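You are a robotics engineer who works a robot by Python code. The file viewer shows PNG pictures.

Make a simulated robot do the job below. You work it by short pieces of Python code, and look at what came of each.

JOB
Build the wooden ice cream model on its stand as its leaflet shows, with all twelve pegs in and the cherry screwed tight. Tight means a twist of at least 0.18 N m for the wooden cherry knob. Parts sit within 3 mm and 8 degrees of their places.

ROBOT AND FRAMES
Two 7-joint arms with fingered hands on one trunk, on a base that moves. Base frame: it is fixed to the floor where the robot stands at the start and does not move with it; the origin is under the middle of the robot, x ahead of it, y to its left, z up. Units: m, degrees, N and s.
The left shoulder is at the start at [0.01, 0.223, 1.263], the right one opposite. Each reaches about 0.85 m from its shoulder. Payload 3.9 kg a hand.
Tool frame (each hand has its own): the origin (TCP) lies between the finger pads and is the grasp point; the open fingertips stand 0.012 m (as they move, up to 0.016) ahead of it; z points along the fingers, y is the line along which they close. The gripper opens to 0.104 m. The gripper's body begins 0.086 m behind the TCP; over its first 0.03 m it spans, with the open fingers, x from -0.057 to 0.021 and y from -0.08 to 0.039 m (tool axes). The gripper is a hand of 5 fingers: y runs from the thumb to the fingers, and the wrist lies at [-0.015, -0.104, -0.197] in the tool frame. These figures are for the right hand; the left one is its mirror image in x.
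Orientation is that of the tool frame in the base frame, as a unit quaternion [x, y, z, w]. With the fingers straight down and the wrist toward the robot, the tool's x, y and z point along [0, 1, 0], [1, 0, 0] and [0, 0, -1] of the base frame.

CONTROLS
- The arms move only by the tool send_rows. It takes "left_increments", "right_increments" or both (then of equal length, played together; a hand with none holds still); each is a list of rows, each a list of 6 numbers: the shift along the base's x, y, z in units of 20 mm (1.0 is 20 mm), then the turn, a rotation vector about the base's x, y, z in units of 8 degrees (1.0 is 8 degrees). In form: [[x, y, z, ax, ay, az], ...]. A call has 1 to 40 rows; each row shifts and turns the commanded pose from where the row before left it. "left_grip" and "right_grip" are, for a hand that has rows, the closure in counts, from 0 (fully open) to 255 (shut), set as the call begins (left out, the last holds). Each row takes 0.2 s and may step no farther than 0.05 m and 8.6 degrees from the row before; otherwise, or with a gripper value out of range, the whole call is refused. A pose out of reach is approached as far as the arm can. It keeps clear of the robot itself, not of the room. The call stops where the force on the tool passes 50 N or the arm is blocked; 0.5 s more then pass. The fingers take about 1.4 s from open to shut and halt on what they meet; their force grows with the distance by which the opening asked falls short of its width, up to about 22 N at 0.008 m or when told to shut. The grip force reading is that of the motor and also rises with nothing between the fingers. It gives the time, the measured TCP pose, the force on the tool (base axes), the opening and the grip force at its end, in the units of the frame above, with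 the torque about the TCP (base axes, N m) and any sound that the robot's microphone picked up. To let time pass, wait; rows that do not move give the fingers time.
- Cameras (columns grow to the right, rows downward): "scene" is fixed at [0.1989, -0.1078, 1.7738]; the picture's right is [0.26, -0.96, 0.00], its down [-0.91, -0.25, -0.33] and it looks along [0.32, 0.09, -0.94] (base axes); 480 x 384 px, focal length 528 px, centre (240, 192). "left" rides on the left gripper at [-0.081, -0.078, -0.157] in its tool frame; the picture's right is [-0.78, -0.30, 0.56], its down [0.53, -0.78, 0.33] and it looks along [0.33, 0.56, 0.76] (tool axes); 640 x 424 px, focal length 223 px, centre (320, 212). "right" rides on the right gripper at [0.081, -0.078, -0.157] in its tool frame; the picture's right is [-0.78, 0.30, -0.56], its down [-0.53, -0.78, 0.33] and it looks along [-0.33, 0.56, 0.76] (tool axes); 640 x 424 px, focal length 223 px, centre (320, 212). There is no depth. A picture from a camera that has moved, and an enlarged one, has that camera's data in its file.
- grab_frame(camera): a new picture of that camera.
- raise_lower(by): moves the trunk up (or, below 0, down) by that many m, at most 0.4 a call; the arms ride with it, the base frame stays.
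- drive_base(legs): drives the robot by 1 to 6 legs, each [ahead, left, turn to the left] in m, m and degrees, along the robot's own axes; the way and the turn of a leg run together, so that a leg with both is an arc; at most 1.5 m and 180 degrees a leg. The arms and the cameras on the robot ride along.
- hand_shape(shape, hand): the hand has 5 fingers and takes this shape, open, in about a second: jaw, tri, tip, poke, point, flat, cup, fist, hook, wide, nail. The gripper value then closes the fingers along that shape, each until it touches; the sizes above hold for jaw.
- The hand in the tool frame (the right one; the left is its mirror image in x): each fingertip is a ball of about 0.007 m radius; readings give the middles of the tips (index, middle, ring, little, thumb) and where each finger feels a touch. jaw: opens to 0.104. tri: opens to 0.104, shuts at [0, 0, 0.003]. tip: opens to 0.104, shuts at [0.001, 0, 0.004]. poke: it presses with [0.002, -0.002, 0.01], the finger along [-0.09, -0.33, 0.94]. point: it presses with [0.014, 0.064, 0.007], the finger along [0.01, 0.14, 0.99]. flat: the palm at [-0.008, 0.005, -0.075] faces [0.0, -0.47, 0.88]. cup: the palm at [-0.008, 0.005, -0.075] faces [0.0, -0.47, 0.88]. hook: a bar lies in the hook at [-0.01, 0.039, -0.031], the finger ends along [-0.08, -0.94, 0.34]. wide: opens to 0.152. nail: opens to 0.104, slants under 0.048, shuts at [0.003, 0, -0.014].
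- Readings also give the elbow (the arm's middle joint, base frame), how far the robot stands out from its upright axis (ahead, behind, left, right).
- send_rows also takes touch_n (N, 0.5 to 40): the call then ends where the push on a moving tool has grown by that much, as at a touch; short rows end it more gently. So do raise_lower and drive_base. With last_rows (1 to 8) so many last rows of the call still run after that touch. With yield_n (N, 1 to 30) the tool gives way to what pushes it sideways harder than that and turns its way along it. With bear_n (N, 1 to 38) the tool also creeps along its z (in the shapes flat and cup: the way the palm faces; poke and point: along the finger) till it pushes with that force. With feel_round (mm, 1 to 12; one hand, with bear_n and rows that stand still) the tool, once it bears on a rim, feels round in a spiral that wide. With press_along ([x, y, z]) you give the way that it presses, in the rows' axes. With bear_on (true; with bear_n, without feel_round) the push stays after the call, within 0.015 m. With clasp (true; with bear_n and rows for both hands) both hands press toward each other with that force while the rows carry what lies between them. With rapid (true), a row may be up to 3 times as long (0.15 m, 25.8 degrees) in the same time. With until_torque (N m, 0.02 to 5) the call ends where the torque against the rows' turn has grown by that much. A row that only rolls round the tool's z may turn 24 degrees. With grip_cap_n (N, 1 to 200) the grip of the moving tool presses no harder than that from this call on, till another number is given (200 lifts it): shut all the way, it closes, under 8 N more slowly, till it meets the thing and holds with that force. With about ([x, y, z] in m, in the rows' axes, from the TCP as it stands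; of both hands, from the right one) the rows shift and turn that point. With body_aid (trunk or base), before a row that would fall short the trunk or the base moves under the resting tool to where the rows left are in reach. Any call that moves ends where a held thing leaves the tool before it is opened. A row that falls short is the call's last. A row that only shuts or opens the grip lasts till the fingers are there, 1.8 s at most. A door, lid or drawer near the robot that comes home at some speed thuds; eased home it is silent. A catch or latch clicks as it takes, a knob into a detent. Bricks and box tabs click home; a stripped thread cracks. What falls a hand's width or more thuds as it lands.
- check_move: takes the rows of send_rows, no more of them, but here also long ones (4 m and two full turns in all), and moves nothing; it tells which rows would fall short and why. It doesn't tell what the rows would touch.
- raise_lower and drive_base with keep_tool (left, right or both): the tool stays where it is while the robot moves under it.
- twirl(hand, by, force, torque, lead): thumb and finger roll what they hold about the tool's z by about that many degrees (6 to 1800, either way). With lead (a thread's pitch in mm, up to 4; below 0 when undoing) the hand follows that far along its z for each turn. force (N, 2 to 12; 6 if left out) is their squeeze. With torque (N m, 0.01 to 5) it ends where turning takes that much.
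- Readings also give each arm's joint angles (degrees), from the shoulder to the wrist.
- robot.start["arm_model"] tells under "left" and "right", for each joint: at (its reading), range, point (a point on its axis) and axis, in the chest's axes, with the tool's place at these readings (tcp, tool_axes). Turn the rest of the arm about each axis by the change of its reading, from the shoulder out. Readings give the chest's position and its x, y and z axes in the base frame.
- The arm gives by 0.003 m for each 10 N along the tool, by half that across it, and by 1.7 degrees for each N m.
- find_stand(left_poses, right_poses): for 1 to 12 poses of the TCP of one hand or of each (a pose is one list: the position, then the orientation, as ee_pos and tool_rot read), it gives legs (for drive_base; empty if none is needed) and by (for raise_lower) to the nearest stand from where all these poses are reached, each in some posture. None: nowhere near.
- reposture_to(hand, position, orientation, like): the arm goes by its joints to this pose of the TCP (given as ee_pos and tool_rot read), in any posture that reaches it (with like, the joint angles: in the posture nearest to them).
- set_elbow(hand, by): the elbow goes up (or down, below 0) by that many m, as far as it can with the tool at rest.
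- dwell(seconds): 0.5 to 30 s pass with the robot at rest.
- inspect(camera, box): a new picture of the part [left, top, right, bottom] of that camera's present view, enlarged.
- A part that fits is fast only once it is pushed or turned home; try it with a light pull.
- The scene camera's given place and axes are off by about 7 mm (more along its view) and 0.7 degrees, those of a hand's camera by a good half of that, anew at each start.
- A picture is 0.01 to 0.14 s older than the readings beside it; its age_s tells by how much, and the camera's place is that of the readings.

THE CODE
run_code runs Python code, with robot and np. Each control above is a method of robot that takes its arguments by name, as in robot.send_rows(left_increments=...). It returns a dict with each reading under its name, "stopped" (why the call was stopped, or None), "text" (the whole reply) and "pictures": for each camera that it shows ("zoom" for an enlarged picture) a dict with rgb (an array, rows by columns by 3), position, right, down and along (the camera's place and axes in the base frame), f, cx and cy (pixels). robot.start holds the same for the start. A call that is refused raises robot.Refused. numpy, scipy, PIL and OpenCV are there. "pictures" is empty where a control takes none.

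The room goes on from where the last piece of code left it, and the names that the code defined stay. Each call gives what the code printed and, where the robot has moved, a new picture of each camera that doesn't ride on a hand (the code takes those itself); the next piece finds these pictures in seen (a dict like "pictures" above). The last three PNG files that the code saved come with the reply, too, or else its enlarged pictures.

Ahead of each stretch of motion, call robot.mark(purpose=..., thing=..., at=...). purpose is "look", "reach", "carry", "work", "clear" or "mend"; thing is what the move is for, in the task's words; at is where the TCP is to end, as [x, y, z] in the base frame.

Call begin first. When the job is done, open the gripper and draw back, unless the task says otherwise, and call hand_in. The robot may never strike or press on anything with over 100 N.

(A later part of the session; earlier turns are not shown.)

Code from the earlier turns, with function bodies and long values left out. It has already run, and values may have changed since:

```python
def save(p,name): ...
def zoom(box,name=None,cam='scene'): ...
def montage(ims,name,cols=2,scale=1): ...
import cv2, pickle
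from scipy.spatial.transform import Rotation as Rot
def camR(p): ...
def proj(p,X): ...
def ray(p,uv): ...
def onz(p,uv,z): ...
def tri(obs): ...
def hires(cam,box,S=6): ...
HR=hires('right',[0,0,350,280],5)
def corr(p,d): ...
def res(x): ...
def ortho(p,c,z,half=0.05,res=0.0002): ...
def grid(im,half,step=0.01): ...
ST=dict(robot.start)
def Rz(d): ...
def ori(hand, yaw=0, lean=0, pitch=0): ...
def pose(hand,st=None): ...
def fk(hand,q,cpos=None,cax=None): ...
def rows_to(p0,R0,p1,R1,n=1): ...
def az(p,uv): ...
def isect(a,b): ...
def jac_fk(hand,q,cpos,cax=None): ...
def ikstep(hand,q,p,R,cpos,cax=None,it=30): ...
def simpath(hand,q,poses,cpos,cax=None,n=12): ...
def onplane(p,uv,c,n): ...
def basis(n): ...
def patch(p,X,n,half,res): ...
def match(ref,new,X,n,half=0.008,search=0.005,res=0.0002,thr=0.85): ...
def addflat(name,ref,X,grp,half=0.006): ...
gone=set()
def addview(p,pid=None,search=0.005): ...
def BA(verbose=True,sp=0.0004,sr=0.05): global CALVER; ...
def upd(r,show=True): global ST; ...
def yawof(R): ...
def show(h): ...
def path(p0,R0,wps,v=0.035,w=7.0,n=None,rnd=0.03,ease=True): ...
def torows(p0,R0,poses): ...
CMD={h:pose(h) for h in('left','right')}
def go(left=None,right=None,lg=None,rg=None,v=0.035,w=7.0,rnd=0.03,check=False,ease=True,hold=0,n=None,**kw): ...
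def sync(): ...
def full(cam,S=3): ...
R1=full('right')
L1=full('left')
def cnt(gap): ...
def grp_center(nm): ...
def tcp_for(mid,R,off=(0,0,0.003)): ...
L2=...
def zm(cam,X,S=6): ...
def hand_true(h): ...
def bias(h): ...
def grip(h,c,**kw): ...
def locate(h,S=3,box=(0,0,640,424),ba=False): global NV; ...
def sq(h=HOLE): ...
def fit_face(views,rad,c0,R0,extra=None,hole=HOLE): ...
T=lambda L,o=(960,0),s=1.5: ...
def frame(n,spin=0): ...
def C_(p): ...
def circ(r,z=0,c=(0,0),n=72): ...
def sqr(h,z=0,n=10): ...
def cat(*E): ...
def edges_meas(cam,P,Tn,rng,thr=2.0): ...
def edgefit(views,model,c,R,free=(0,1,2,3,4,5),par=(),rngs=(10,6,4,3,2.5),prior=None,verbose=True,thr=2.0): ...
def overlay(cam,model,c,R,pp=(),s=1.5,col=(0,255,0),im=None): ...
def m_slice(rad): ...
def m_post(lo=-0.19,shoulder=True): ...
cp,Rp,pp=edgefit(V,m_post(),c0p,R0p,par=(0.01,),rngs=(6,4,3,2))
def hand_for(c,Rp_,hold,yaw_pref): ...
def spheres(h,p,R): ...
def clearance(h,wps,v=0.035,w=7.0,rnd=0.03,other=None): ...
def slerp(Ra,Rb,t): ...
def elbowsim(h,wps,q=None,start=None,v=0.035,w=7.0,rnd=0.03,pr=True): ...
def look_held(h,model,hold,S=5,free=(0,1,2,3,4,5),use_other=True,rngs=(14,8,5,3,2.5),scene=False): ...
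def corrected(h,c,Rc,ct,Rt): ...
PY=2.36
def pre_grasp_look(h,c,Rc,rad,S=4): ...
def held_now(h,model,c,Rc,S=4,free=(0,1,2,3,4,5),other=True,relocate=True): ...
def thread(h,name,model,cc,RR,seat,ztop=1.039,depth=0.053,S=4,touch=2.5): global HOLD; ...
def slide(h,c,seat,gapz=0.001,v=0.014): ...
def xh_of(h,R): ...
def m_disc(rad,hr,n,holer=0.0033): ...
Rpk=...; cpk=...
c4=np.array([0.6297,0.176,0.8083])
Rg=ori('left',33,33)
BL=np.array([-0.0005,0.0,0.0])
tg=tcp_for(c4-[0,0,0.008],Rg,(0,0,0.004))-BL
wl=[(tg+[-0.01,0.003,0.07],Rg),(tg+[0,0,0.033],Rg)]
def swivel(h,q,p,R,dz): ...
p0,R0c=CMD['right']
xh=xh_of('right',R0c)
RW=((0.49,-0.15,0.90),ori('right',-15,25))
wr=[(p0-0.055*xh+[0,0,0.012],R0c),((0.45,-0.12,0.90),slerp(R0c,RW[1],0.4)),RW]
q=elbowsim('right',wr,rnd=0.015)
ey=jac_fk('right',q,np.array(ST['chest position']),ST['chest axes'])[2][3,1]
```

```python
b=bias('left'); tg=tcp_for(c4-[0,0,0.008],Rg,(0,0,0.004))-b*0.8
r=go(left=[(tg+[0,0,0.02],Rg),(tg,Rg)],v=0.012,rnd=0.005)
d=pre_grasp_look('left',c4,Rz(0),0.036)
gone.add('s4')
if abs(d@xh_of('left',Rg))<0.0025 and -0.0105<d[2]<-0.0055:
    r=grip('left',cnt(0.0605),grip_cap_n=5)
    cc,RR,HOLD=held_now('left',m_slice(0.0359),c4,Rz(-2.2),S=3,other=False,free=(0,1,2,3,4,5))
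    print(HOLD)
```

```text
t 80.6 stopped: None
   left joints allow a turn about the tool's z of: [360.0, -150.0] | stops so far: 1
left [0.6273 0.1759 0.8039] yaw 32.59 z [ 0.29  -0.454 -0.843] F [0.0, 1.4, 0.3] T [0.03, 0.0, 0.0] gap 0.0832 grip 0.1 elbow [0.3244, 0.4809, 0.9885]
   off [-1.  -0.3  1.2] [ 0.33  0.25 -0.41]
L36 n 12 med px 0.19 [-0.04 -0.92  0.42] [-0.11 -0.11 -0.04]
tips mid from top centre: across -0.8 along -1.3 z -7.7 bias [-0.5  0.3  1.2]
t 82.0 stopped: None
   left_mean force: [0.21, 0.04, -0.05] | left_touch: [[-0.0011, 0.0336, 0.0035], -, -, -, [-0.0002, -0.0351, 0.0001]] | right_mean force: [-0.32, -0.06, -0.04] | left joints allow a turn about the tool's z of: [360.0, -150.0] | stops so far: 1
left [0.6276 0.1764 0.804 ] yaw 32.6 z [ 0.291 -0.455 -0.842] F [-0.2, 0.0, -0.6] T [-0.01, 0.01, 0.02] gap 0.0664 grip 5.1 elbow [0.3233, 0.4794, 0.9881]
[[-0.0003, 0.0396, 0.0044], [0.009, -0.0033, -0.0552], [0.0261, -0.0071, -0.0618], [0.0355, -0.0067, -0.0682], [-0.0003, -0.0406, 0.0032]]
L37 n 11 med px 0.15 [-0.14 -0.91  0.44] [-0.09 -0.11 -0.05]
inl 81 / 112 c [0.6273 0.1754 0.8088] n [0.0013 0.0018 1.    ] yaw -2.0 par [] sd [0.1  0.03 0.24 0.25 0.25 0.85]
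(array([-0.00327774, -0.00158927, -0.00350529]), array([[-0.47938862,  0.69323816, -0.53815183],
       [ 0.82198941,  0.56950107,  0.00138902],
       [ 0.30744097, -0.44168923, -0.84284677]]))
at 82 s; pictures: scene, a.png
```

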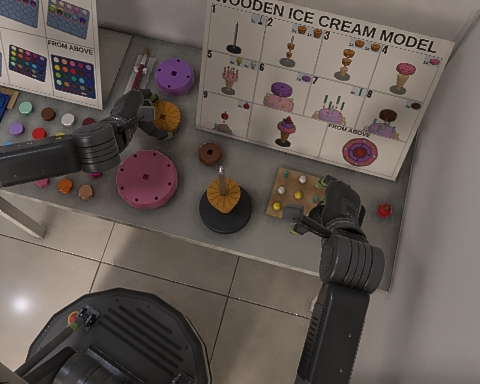

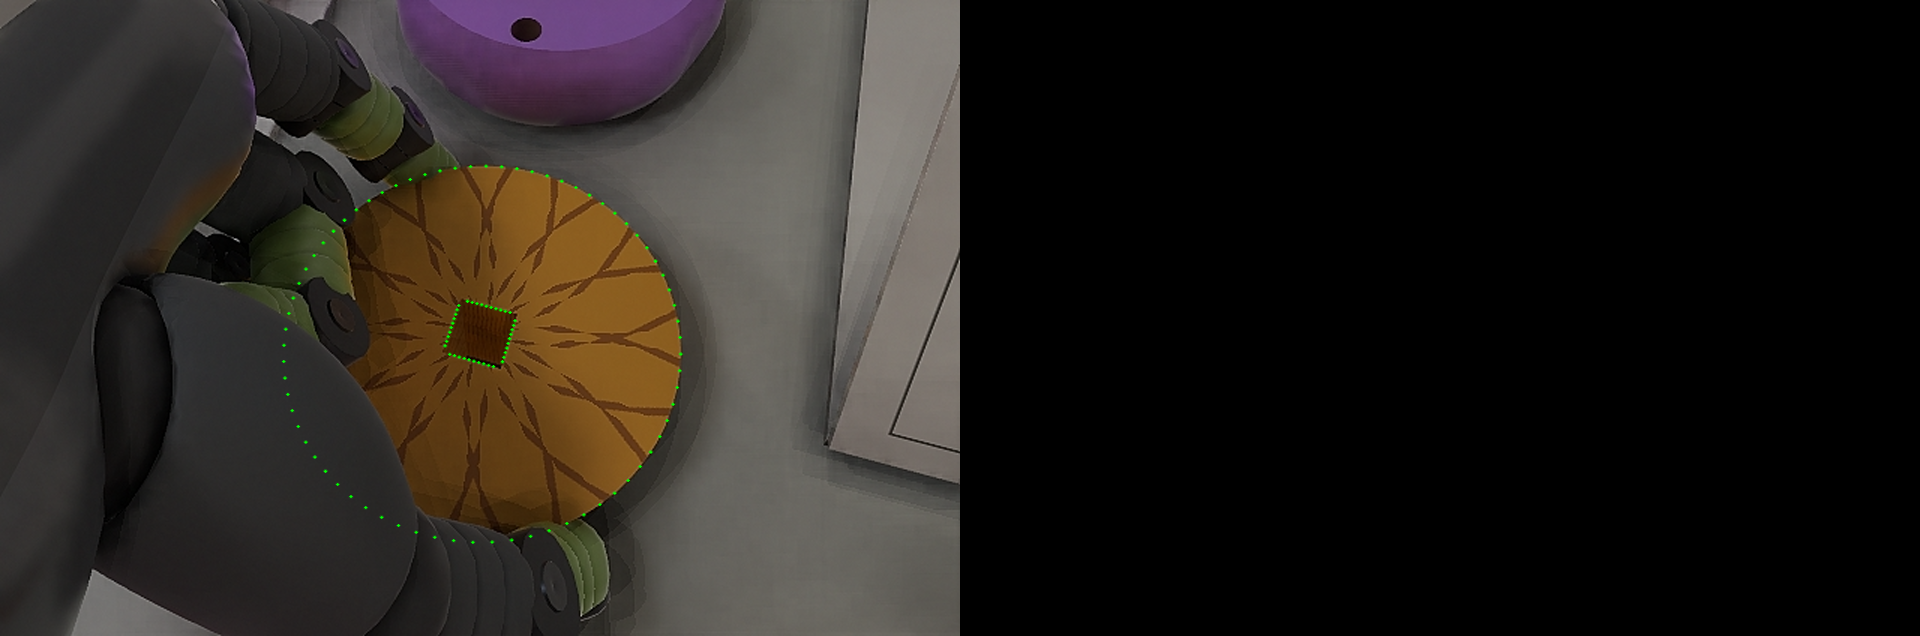

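```python
ph,Rh=hand_for([cp[0],cp[1],1.042],Rz(PY),HOLD,33)
p0,R0c=CMD['left']
wps=[(p0+[-0.003,0,0.05],R0c),((0.55,0.10,1.0),Rh),(ph+[0.025,0.04,0.012],Rh),(ph+[0,0,0.005],Rh),(ph,Rh)]
m=clearance('left',wps,rnd=0.015)
robot.mark(purpose='carry',thing='fourth cone slice',at=ph.tolist())
def look_held(h,model,hold,S=5,free=(0,1,2,3,4,5),use_other=None,rngs=(14,8,5,3,2.5),scene=False):
    o='left' if h=='right' else 'right'
    if use_other is None: use_other=(h=='right')
    locate(h)
    if use_other: locate(o)
    p,R=hand_true(h); print('bias',((p-CMD[h][0])*1e3).round(2),np.degrees(Rot.from_matrix(R@CMD[h][1].T).as_rotvec()).round(2))
    c=p+R@hold[0]; Rc=R@hold[1]
    V=[C_(zm(h,c,S))]+([C_(zm(o,c-[0,0,0.012],max(2.5,S-1)))] if use_other else [])+([C_(zm('scene',c,4.5))] if scene else [])
    c2,R2_,_=edgefit(V,model,c,Rc,free=free,rngs=rngs)
    new=(R.T@(c2-p),R.T@R2_); print('slip mm',((new[0]-hold[0])*1e3).round(2),'deg',np.degrees(Rot.from_matrix(new[1]@hold[1].T).as_rotvec()).round(2))
    montage([overlay(v,model,c2,R2_) for v in V],'a.png',2)
    return c2,R2_,new
if m>0.01:
    r=go(left=wps,rnd=0.015,v=0.03,hold=1)
    cc,RR,HOLD=look_held('left',m_slice(0.0359),HOLD,S=3)
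```

```text
left {'model': (0.044, 12, 23), 'wall': (0.277, 0, 23), 'table': (0.027, 9, 0), 'leaf': (0.062, 12, 0), 'other': (0.072, 8, 23)}
t 86.2 stopped: None
   left_touch: [[-0.0001, 0.0338, 0.0036], -, -, -, [0.0, -0.0351, 0.0001]] | left joints allow a turn about the tool's z of: [330.0, -20.0] | stops so far: 1
left [4.7990e-01 8.0000e-04 1.0386e+00] yaw 37.08 z [ 0.324 -0.419 -0.848] F [-0.8, -0.4, -1.1] T [0.01, -0.03, 0.02] gap 0.0662 grip 5.3 elbow [0.4431, 0.314, 1.1716]
   off [-0.  -1.1  1.3] [0.63 0.11 0.01]
L38 n 68 med px 0.03 [-0.93 -0.95  1.  ] [ 0.03  0.02 -0.06]
bias [1.05 0.14 1.13] [0.59 0.06 0.04]
inl 80 / 112 c [ 4.7960e-01 -2.0000e-04  1.0428e+00] n [ 0.0053 -0.0062  1.    ] yaw 2.82 par [] sd [0.1  0.03 0.26 0.25 0.28 0.8 ]
slip mm [ 0.14 -0.88  0.23] deg [ 0.05 -0.04 -0.53]
at 86 s; pictures: scene, a.png
```

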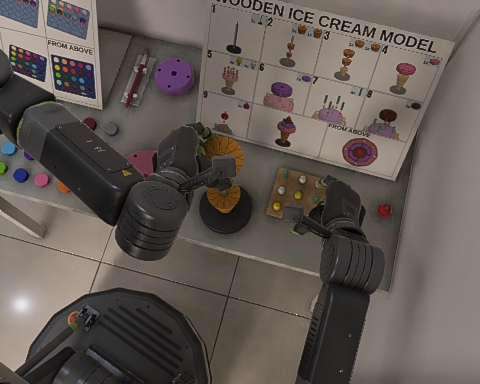

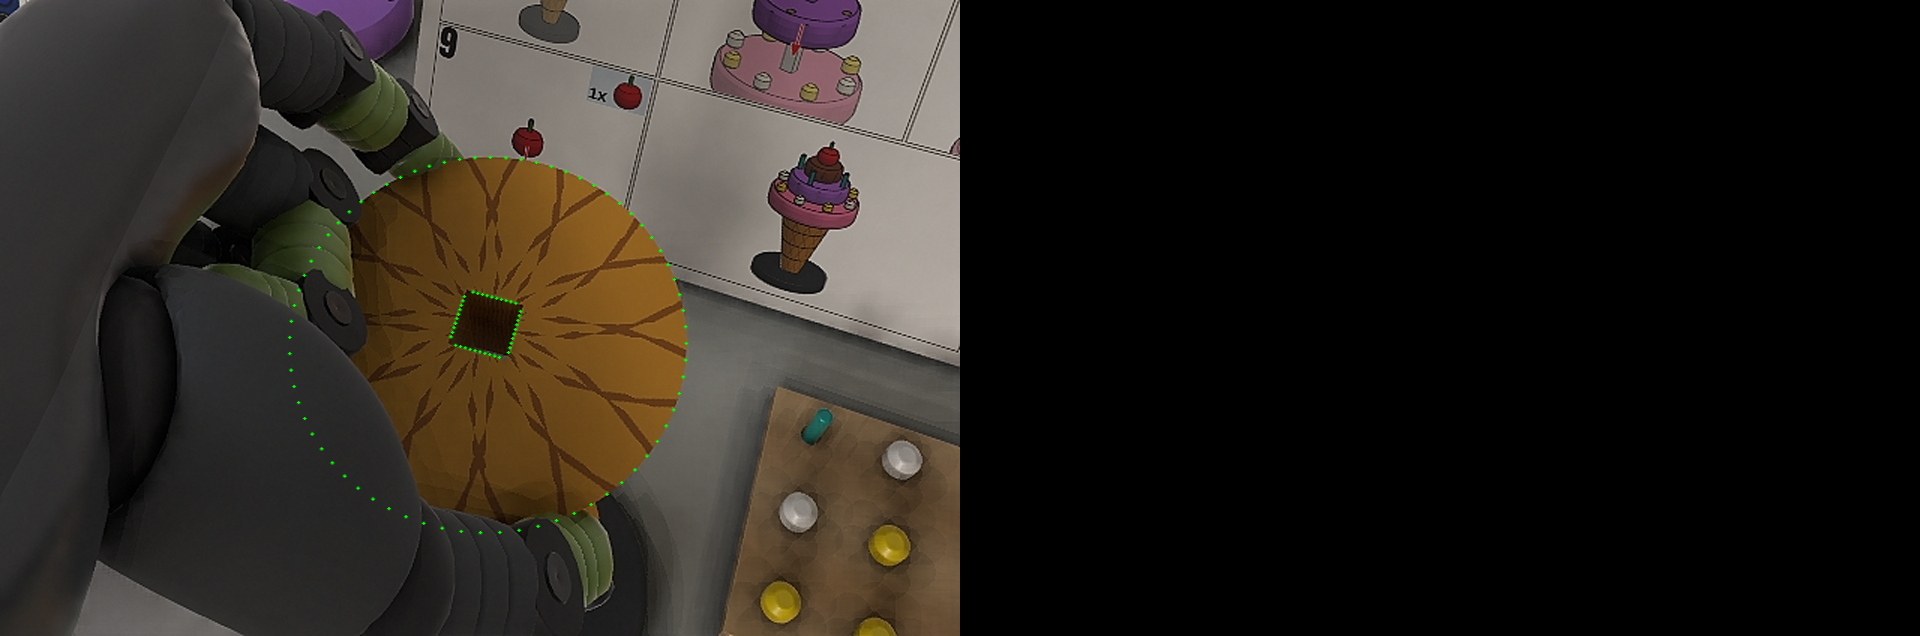

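```python
clearance('left',[(CMD['left'][0]-[0,0,0.135],CMD['left'][1])])
ok,cc,RR=thread('left','fourth cone slice',m_slice(0.0359),cc,RR,0.908,S=3)
print(ok)
if ok:
    slide('left',cc,0.908)
    cc,RR,HOLD=look_held('left',m_slice(0.0359),HOLD,S=3)
```

```text
left {'model': (0.016, 12, 3), 'wall': (0.277, 0, 9), 'table': (0.123, 9, 9), 'leaf': (0.163, 11, 9), 'other': (0.025, 0, 8)}
t 89.1 stopped: None
   left_touch: [[-0.0006, 0.0337, 0.0029], -, -, -, [-0.001, -0.0355, -0.0005]] | left joints allow a turn about the tool's z of: [360.0, -30.0] | stops so far: 1
left [0.4793 0.0015 0.9815] yaw 36.5 z [ 0.32  -0.432 -0.843] F [0.1, -2.2, -0.6] T [0.02, 0.03, 0.02] gap 0.0662 grip 5.1 elbow [0.4374, 0.3197, 1.1434]
   off [-0.3 -0.8  1.1] [ 0.34  0.38 -0.12]
L39 n 69 med px 0.04 [-0.54  0.25 -0.2 ] [ 0.02  0.02 -0.05]
bias [-0.71 -0.51  1.14] [ 0.3   0.34 -0.09]
inl 55 / 112 c [4.814e-01 9.000e-04 9.842e-01] n [ 0.0507 -0.0227  0.9985] yaw 3.51 par [] sd [0.15 0.07 0.36 0.31 0.3  0.8 ]
slip mm [-0.15  3.91  2.32] deg [ 0.29  2.85 -1.65]
False
at 89 s; pictures: scene, a.png
```

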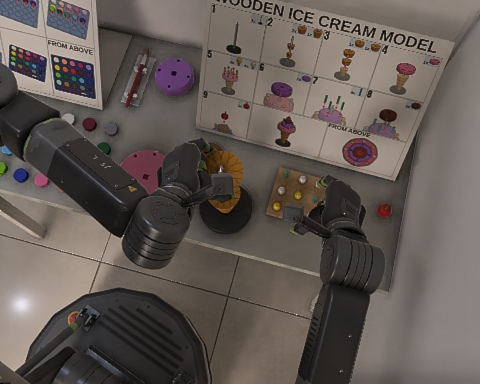

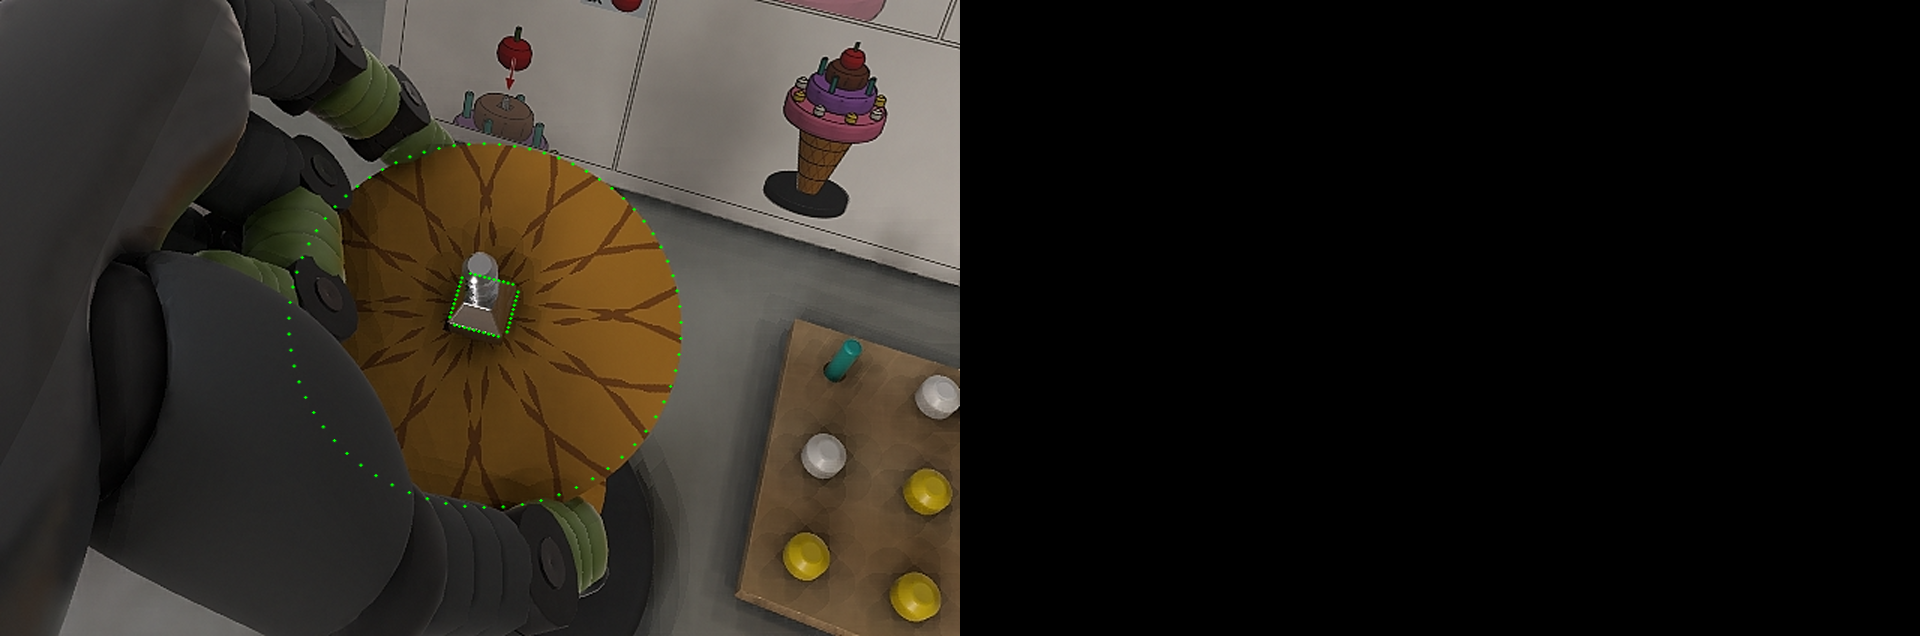

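```python
rimonly=lambda rad:(lambda cam,c,R,pp: circ(rad,n=120))
v=C_(zm('left',(cp[0],cp[1],0.986),3))
cc,RR,_=edgefit([v],rimonly(0.0359),(cp[0],cp[1],0.986),Rz(PY),free=(0,1,2))
if abs(cc[2]-0.986)<0.003 and np.linalg.norm(cc[:2]-cp[:2])<0.0015:
    slide('left',cc,0.908)
    locate('left'); v=C_(zm('left',(cp[0],cp[1],0.909),3))
    cc,RR,_=edgefit([v],rimonly(0.0359),(cp[0],cp[1],0.909),Rz(PY),free=(0,1,2))
montage([overlay(v,rimonly(0.0359),cc,RR)],'a.png',1)
```

```text
inl 67 / 120 c [4.794e-01 8.000e-04 9.858e-01] n [0. 0. 1.] yaw 2.36 par [] sd [0.09 0.03 0.16]
t 91.3 stopped: None
   left_touch: [[-0.0009, 0.034, 0.0029], -, -, -, [-0.0011, -0.0352, 0.0002]] | left joints allow a turn about the tool's z of: [150.0, -60.0] | stops so far: 1
left [0.4785 0.0017 0.9044] yaw 36.57 z [ 0.321 -0.43  -0.844] F [0.0, -0.9, -0.5] T [0.0, -0.02, -0.02] gap 0.0662 grip 4.6 elbow [0.4164, 0.3231, 1.1069]
   off [-1.1 -0.6  0.8] [ 0.45  0.36 -0.04]
L40 n 52 med px 0.05 [-0.61  0.56  0.05] [0.05 0.01 0.03]
inl 63 / 120 c [4.793e-01 8.000e-04 9.098e-01] n [0. 0. 1.] yaw 2.36 par [] sd [0.09 0.03 0.16]
at 91 s; pictures: scene, a.png
```

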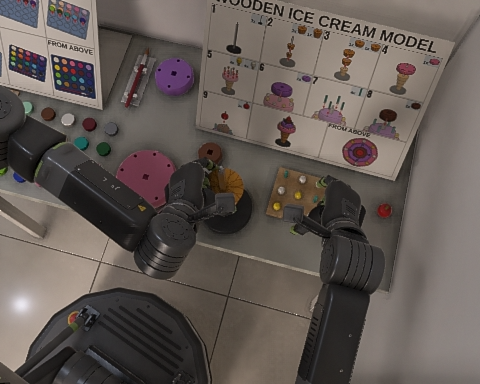

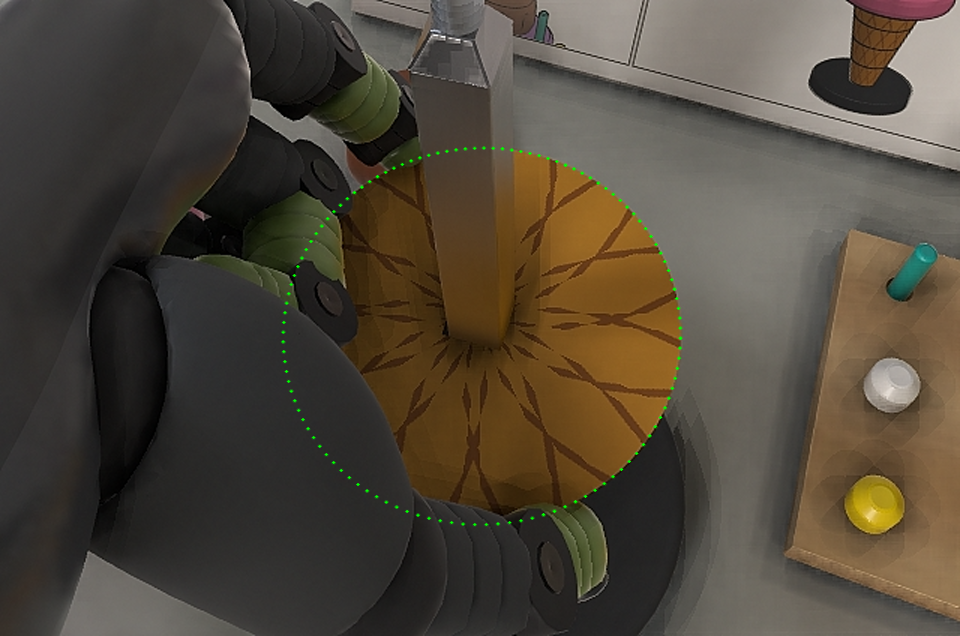

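```python
def prof_overlay(cam,c,prof,s=1.0):
    im=cv2.resize(cam['rgb'],None,fx=s,fy=s,interpolation=cv2.INTER_CUBIC)
    cols=[(0,255,0),(255,255,0),(0,255,255),(255,255,255),(0,0,255),(255,128,0)]
    for (r_,z),col in zip(prof,cols):
        for u in proj(cam,circ(r_,z,c[:2],240)[0]): cv2.circle(im,(int(u[0]*s),int(u[1]*s)),0,col,-1)
    return im
def silhouette_profile(cam,c,mask,zs,azs):
    """largest radius at each height whose point stays inside the mask"""
    out=[]
    for z in zs:
        best=[]
        for a in azs:
            rr=np.arange(0.002,0.08,0.0001); P=np.c_[c[0]+rr*np.cos(a),c[1]+rr*np.sin(a),np.full(len(rr),z)]
            u=proj(cam,P).astype(int); ok=(u[:,0]>=0)&(u[:,1]>=0)&(u[:,0]<mask.shape[1])&(u[:,1]<mask.shape[0])
            m=np.where(ok,mask[np.clip(u[:,1],0,mask.shape[0]-1),np.clip(u[:,0],0,mask.shape[1]-1)],True)
            best.append(rr[np.argmin(m)] if not m.all() else 1)
        out.append(best)
    return np.array(out)
def colmask(cam,f):
    I=cam['rgb'].astype(float); m=f(I[...,0],I[...,1],I[...,2]).astype(np.uint8)
    cn,_=cv2.findContours(cv2.morphologyEx(m,cv2.MORPH_OPEN,np.ones((3,3))),cv2.RETR_EXTERNAL,cv2.CHAIN_APPROX_NONE); o=np.zeros_like(m); cv2.drawContours(o,cn,-1,1,-1); return o>0
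zs_=np.arange(0.781,0.813,0.003); azs=np.radians(np.arange(0,360,5))
pk=lambda r,g,b:(r>1.35*g)&(b>0.95*g)&(r>35)
E=np.min([silhouette_profile(C_(v),cpk,colmask(v,pk),zs_,azs) for v in (R1,HR,L1,L2)],0)
print('pink'); print(np.c_[zs_,E.min(1),np.percentile(E,25,axis=1),np.median(E,1)].round(4))
montage([R1['rgb'][100:520,0:700],HR['rgb'][0:420,0:900]],'a.png',1,1.5)
```

```text
pink
[[0.781  0.0046 0.0065 0.0544]
 [0.784  0.0037 0.0052 0.0555]
 [0.787  0.0027 0.0038 0.0518]
 [0.79   0.002  0.0025 0.0475]
 [0.793  0.002  0.0416 0.0594]
 [0.796  0.002  0.05   0.0597]
 [0.799  0.002  0.0435 0.0595]
 [0.802  0.002  0.0025 0.0408]
 [0.805  0.0027 0.0039 0.041 ]
 [0.808  0.0037 0.0052 0.0426]
 [0.811  0.0046 0.0065 0.0444]]
at 91 s; pictures: a.png
```

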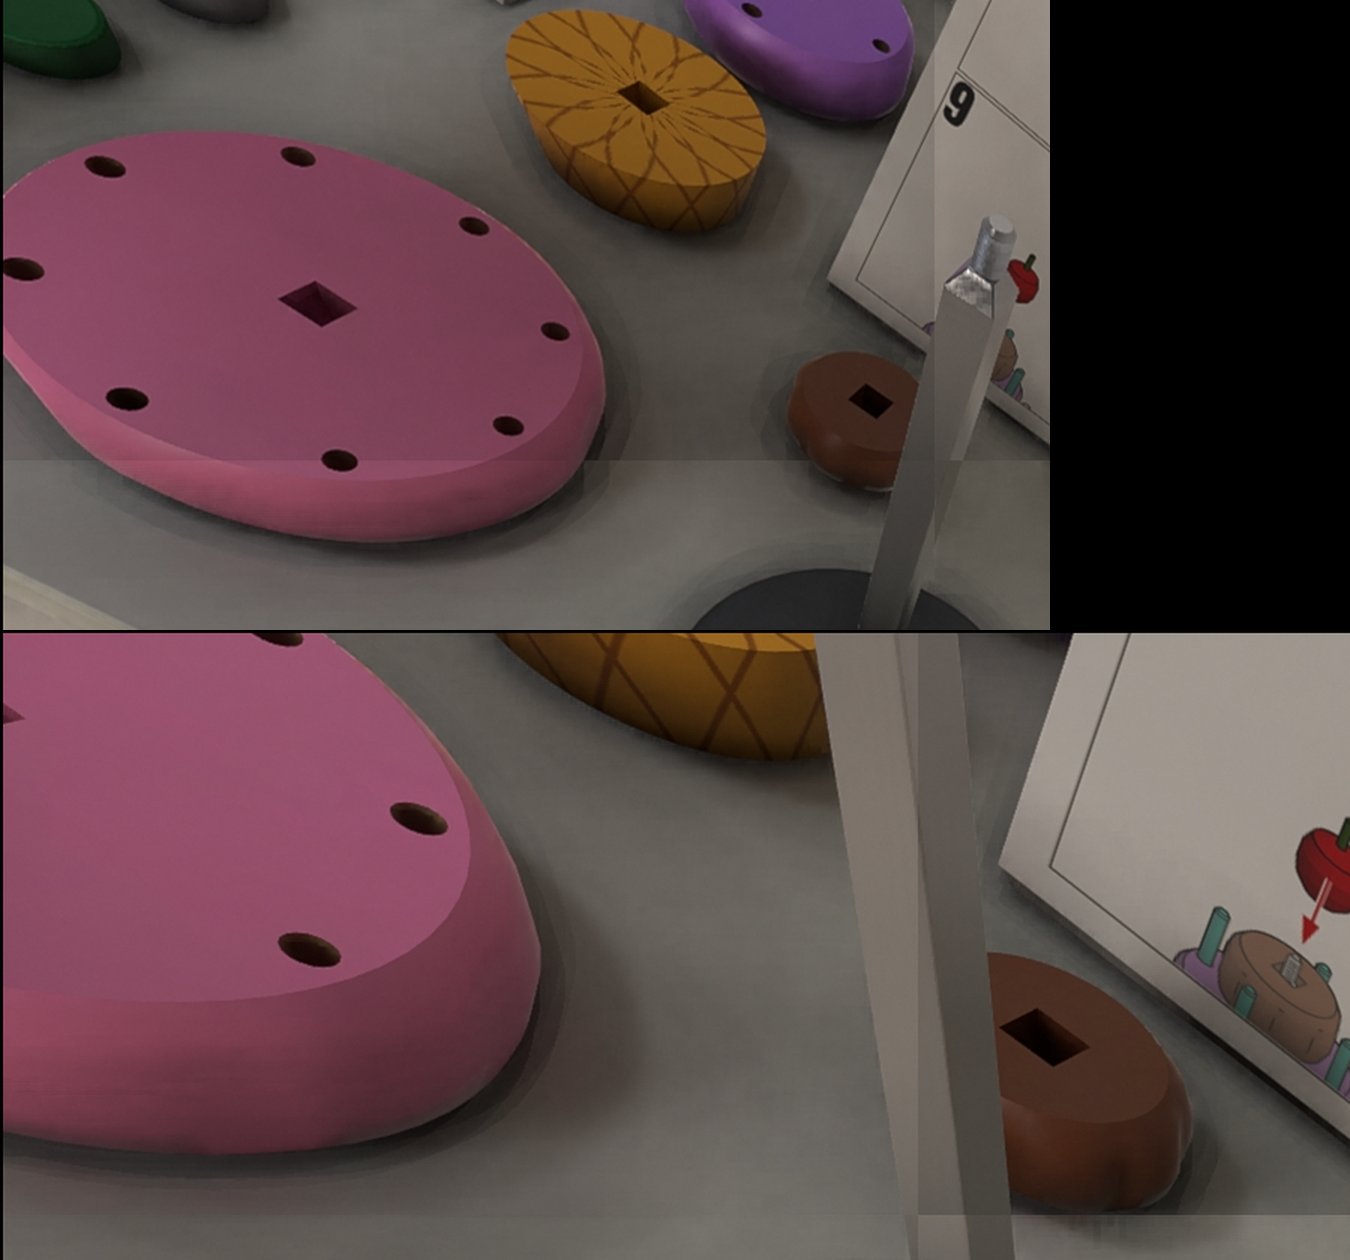

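```python
p0,R0c=CMD['left']; xh=xh_of('left',R0c)
MODEL=[(0.78,0.797,0.053),(0.78,1.006,0.007),(0.8,0.908,0.036)]
Rg=ori('left',0,24)
tg=tcp_for([cpk[0],cpk[1],0.7975],Rg,(0.005,0,-0.002))
pre=tg+[0,0,0.05]
wl=[(p0-0.06*xh+[0,0,0.012],R0c),((0.47,0.12,0.90),slerp(R0c,Rg,0.6)),(pre,Rg)]
clearance('left',wl,rnd=0.015); elbowsim('left',wl+[(tg,Rg)],rnd=0.015)
robot.mark(purpose='clear',thing='fourth cone slice',at=wl[0][0].tolist())
grip('left',cnt(0.094))
robot.mark(purpose='reach',thing='pink scoop',at=tg.tolist())
r=go(left=wl,v=0.03,rnd=0.015)
r=upd(robot.hand_shape(shape='wide',hand='left')); show('left'); print(ST['left_fingertips'])
locate('left'); p,R=hand_true('left'); print(p-CMD['left'][0]); print((p+np.array(ST['left_fingertips'])@R.T-cpk).round(4))
v=C_(zm('scene',(cp[0],cp[1],0.908),5))
cc,RR,_=edgefit([v],rimonly(0.0359),(cp[0],cp[1],0.908),Rz(PY),free=(0,1))
montage([zm('left',cpk,2)['rgb'],overlay(v,rimonly(0.0359),cc,RR,s=1)],'a.png',2,1.4)
```

```text
left {'model': (0.001, 12, 0), 'wall': (0.282, 0, 0), 'table': (0.074, 12, 16), 'leaf': (0.128, 11, 16), 'other': (0.031, 0, 0)}
elbow y [0.327 0.341 0.36  0.392 0.425 0.457 0.486 0.51  0.516 0.511 0.509] 
end q [  63.   32. -115.  104.    4.  -61.  139.] elbow [0.44  0.509 1.128] max err 0.0
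t 93.1 stopped: None
   left_mean force: [0.16, -0.21, -0.05] | right_mean force: [0.1, -0.19, 0.22] | left joints allow a turn about the tool's z of: [150.0, -60.0] | stops so far: 1
left [0.4793 0.0017 0.905 ] yaw 36.64 z [ 0.32  -0.432 -0.843] F [0.2, 0.4, 0.9] T [-0.02, 0.0, 0.02] gap 0.0934 grip 0.1 elbow [0.4151, 0.3259, 1.1062]
[[-0.0006, 0.0537, 0.0044], [0.009, -0.0034, -0.0471], [0.0253, -0.0056, -0.0569], [0.0366, -0.0083, -0.0626], [-0.0002, -0.0549, 0.0031]]
t 96.1 stopped: None
   left joints allow a turn about the tool's z of: [350.0, -100.0] | stops so far: 1
left [0.4922 0.1603 0.8492] yaw -0.14 z [ 0.001 -0.403 -0.915] F [0.9, 0.0, -0.2] T [0.01, 0.02, -0.01] gap 0.0934 grip 0.0 elbow [0.451, 0.525, 1.153]
   off [-0.8 -0.7  1.5] [ 0.25 -0.11 -0.14]
t 97.0 stopped: None
   stops so far: 1
left [0.4924 0.1602 0.8491] yaw -0.14 z [ 0.001 -0.403 -0.915] F [-0.6, 0.3, 0.3] T [-0.03, -0.02, 0.01] gap 0.1504 grip 0.1 elbow [0.451, 0.525, 1.153]
[[-0.0061, 0.0815, -0.0144], [0.0111, 0.0784, -0.011], [0.0283, 0.0793, -0.0136], [0.0459, 0.07, -0.0293], [0.0, -0.0824, -0.014]]
L41 n 33 med px 0.05 [-0.12 -0.19 -0.08] [0.   0.03 0.03]
[-0.00044755 -0.00081397  0.00156634]
[[ 0.081  -0.0062  0.0526]
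 [ 0.078   0.0081  0.0426]
 [ 0.079   0.0249  0.038 ]
 [ 0.0697  0.0474  0.0453]
 [-0.0829 -0.0003  0.0495]]
inl 104 / 120 c [4.789e-01 5.000e-04 9.080e-01] n [0. 0. 1.] yaw 2.36 par [] sd [0.03 0.03]
at 97 s; pictures: scene, a.png
```

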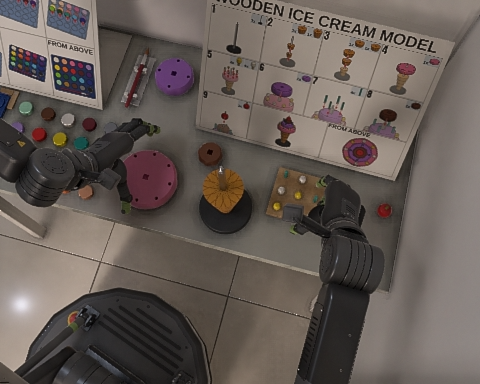

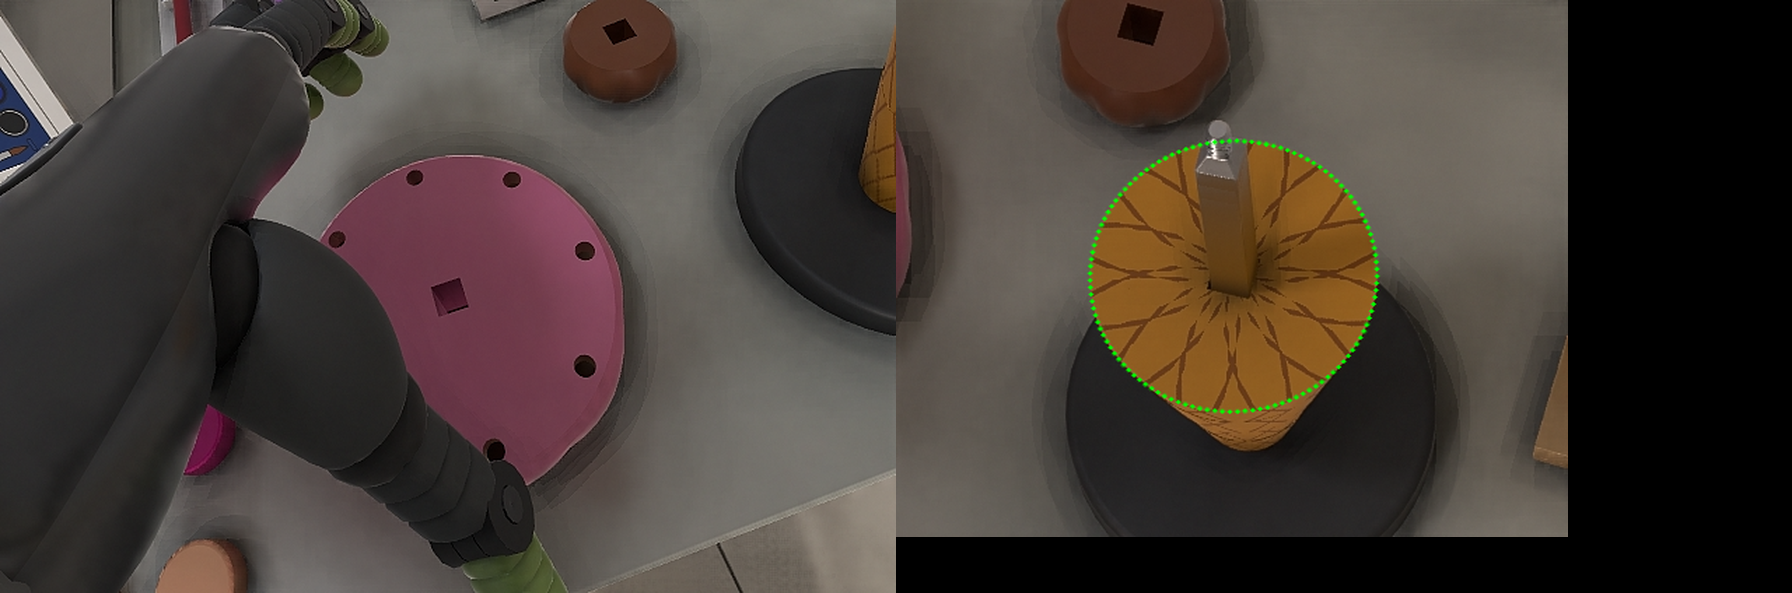

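```python
def cntw(g): return int(round(255*(1-g/0.152)))
tg2=np.array([tg[0],tg[1],0.799])-[-0.0005,-0.0005,0.0012]
r=go(left=[(tg2,Rg)],v=0.012,lg=cntw(0.136),hold=1)
locate('left'); p,R=hand_true('left'); print(ST['left_fingertips']); print((p+np.array(ST['left_fingertips'])@R.T-cpk).round(4))
montage([zm('left',cpk,1.7)['rgb'],zm('scene',cpk,4)['rgb']],'a.png',2,1.4)
```

```text
t 98.8 stopped: None
   left joints allow a turn about the tool's z of: [70.0, -120.0] | stops so far: 1
left [0.4926 0.1606 0.7987] yaw -0.14 z [ 0.001 -0.403 -0.915] F [-0.1, -0.4, -0.8] T [0.03, 0.01, -0.01] gap 0.1356 grip 0.0 elbow [0.4369, 0.5136, 1.1261]
   off [-0.9 -0.9  0.9] [ 0.25 -0.11 -0.14]
L42 n 16 med px 0.1 [-0.15  0.22 -0.04] [ 0.05 -0.06 -0.04]
[[-0.0062, 0.0741, -0.0079], [0.011, 0.0742, -0.0056], [0.0277, 0.0761, -0.01], [0.0434, 0.0724, -0.0312], [0.0002, -0.0759, -0.0076]]
[[ 0.0738 -0.008  -0.0037]
 [ 0.0739  0.0068 -0.0127]
 [ 0.0758  0.0238 -0.0154]
 [ 0.0721  0.0467 -0.0024]
 [-0.0762 -0.0021 -0.007 ]]
at 99 s; pictures: scene, a.png
```

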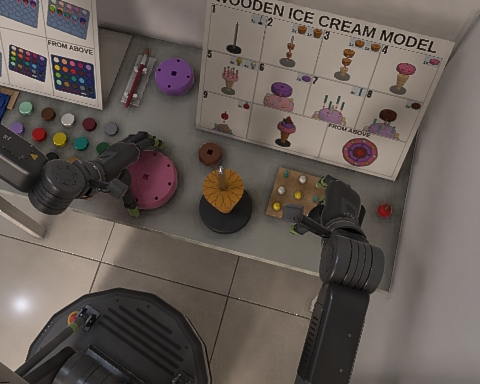

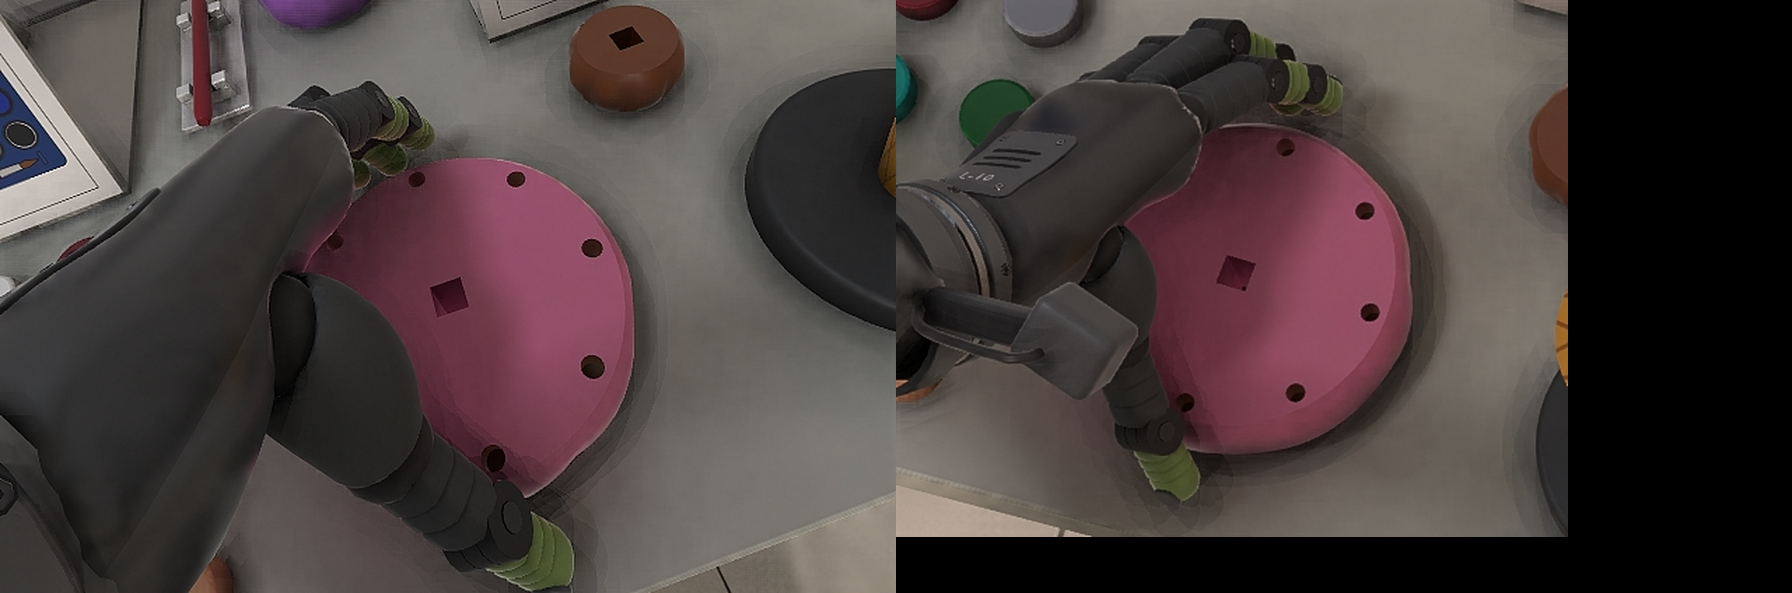

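```python
Xt=p+R@np.array([0,-0.066,-0.018]); Xf=p+R@np.array([0,0.07,-0.025])
locate('right')
Z=[C_(zm('left',Xt,4)),C_(zm('scene',Xt,6)),C_(zm('right',Xt,5)),C_(zm('left',Xf,5)),C_(zm('scene',Xf,6)),C_(zm('right',Xf,6))]
montage([z['rgb'] for z in Z],'a.png',3,1.0)
```

```text
R43 n 58 med px 0.03 [-0.91  0.74 -0.7 ] [0.02 0.01 0.04]
at 99 s; pictures: a.png
```

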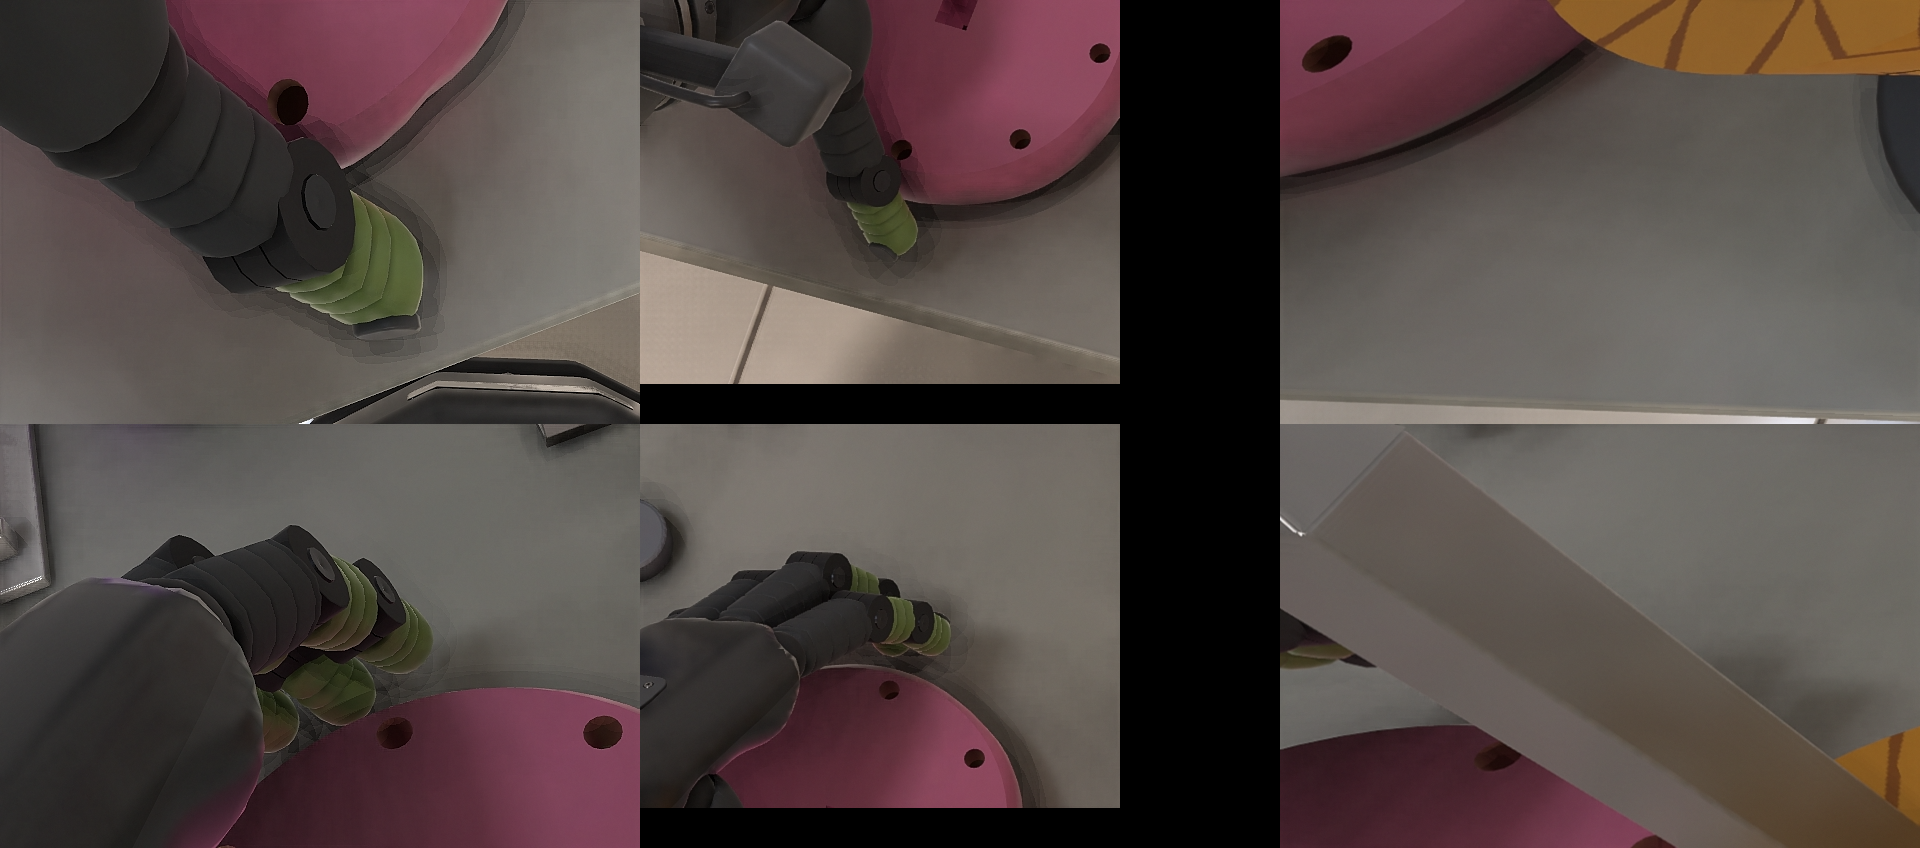

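```python
def tl(cam,uv,x): return (R.T@(onplane(cam,uv,p+R@np.array([x,0,0]),R[:,0])-p)).round(4)
print('thumb IP',tl(Z[0],(318,202),-0.0095),tl(Z[1],(882-640,181),-0.0095), R.T@(tri([(Z[0],(318,202)),(Z[1],(882-640,181))])[0]-p))
print('idx DIP',tl(Z[3],(378,583-424),-0.0145),'PIP',tl(Z[3],(320,564-424),-0.015))
print(ST['left_fingertips'])
```

```text
thumb IP [-0.0095 -0.065  -0.0339] [-0.0095 -0.0658 -0.032 ] [-0.00640285 -0.06474648 -0.02844777]
idx DIP [-0.0145  0.0722 -0.0248] PIP [-0.015   0.0641 -0.0436]
[[-0.0062, 0.0741, -0.0079], [0.011, 0.0742, -0.0056], [0.0277, 0.0761, -0.01], [0.0434, 0.0724, -0.0312], [0.0002, -0.0759, -0.0076]]
at 99 s; pictures: none, as the robot has not moved
```

```python
gone.add('pink')
r=grip('left',cntw(0.108),grip_cap_n=10)
mP=m_disc(0.05586,0.05,8,0.00328)
cc,RR,HOLD=held_now('left',mP,cpk,Rpk,S=2,other=False)
print(HOLD)
```

```text
t 100.2 stopped: None
   left_mean force: [0.0, 0.03, 0.68] | left_touch: [[-0.0047, 0.0578, -0.0063], [0.0116, 0.0595, 0.0021], [0.0265, 0.0555, -0.0012], -, [-0.0001, -0.0596, -0.0055]] | right_mean force: [-0.06, -0.05, 0.09] | left joints allow a turn about the tool's z of: [70.0, -120.0] | stops so far: 1
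left [0.4936 0.1612 0.8006] yaw -0.25 z [ 0.004 -0.404 -0.915] F [-0.1, 1.4, 3.6] T [-0.01, -0.21, 0.01] gap 0.1143 grip 9.9 elbow [0.4377, 0.5124, 1.1249]
[[-0.0059, 0.0642, -0.0002], [0.0104, 0.0644, 0.0019], [0.028, 0.06, 0.0009], [0.0427, 0.0567, -0.0192], [-0.0008, -0.0652, -0.0024]]
L44 n 12 med px 0.08 [-0.23 -0.18  0.22] [-0.03 -0.01 -0.06]
inl 144 / 212 c [0.4918 0.166  0.8123] n [-0.0016  0.0027  1.    ] yaw -1.65 par [] sd [0.07 0.04 0.18 0.16 0.18 0.07]
(array([-0.00058941, -0.00200752, -0.01266187]), array([[-0.02134878,  0.91548555, -0.40178406],
       [ 0.99966588,  0.02540463,  0.00476856],
       [ 0.01457272, -0.40154801, -0.91572203]]))
at 100 s; pictures: scene, a.png
```

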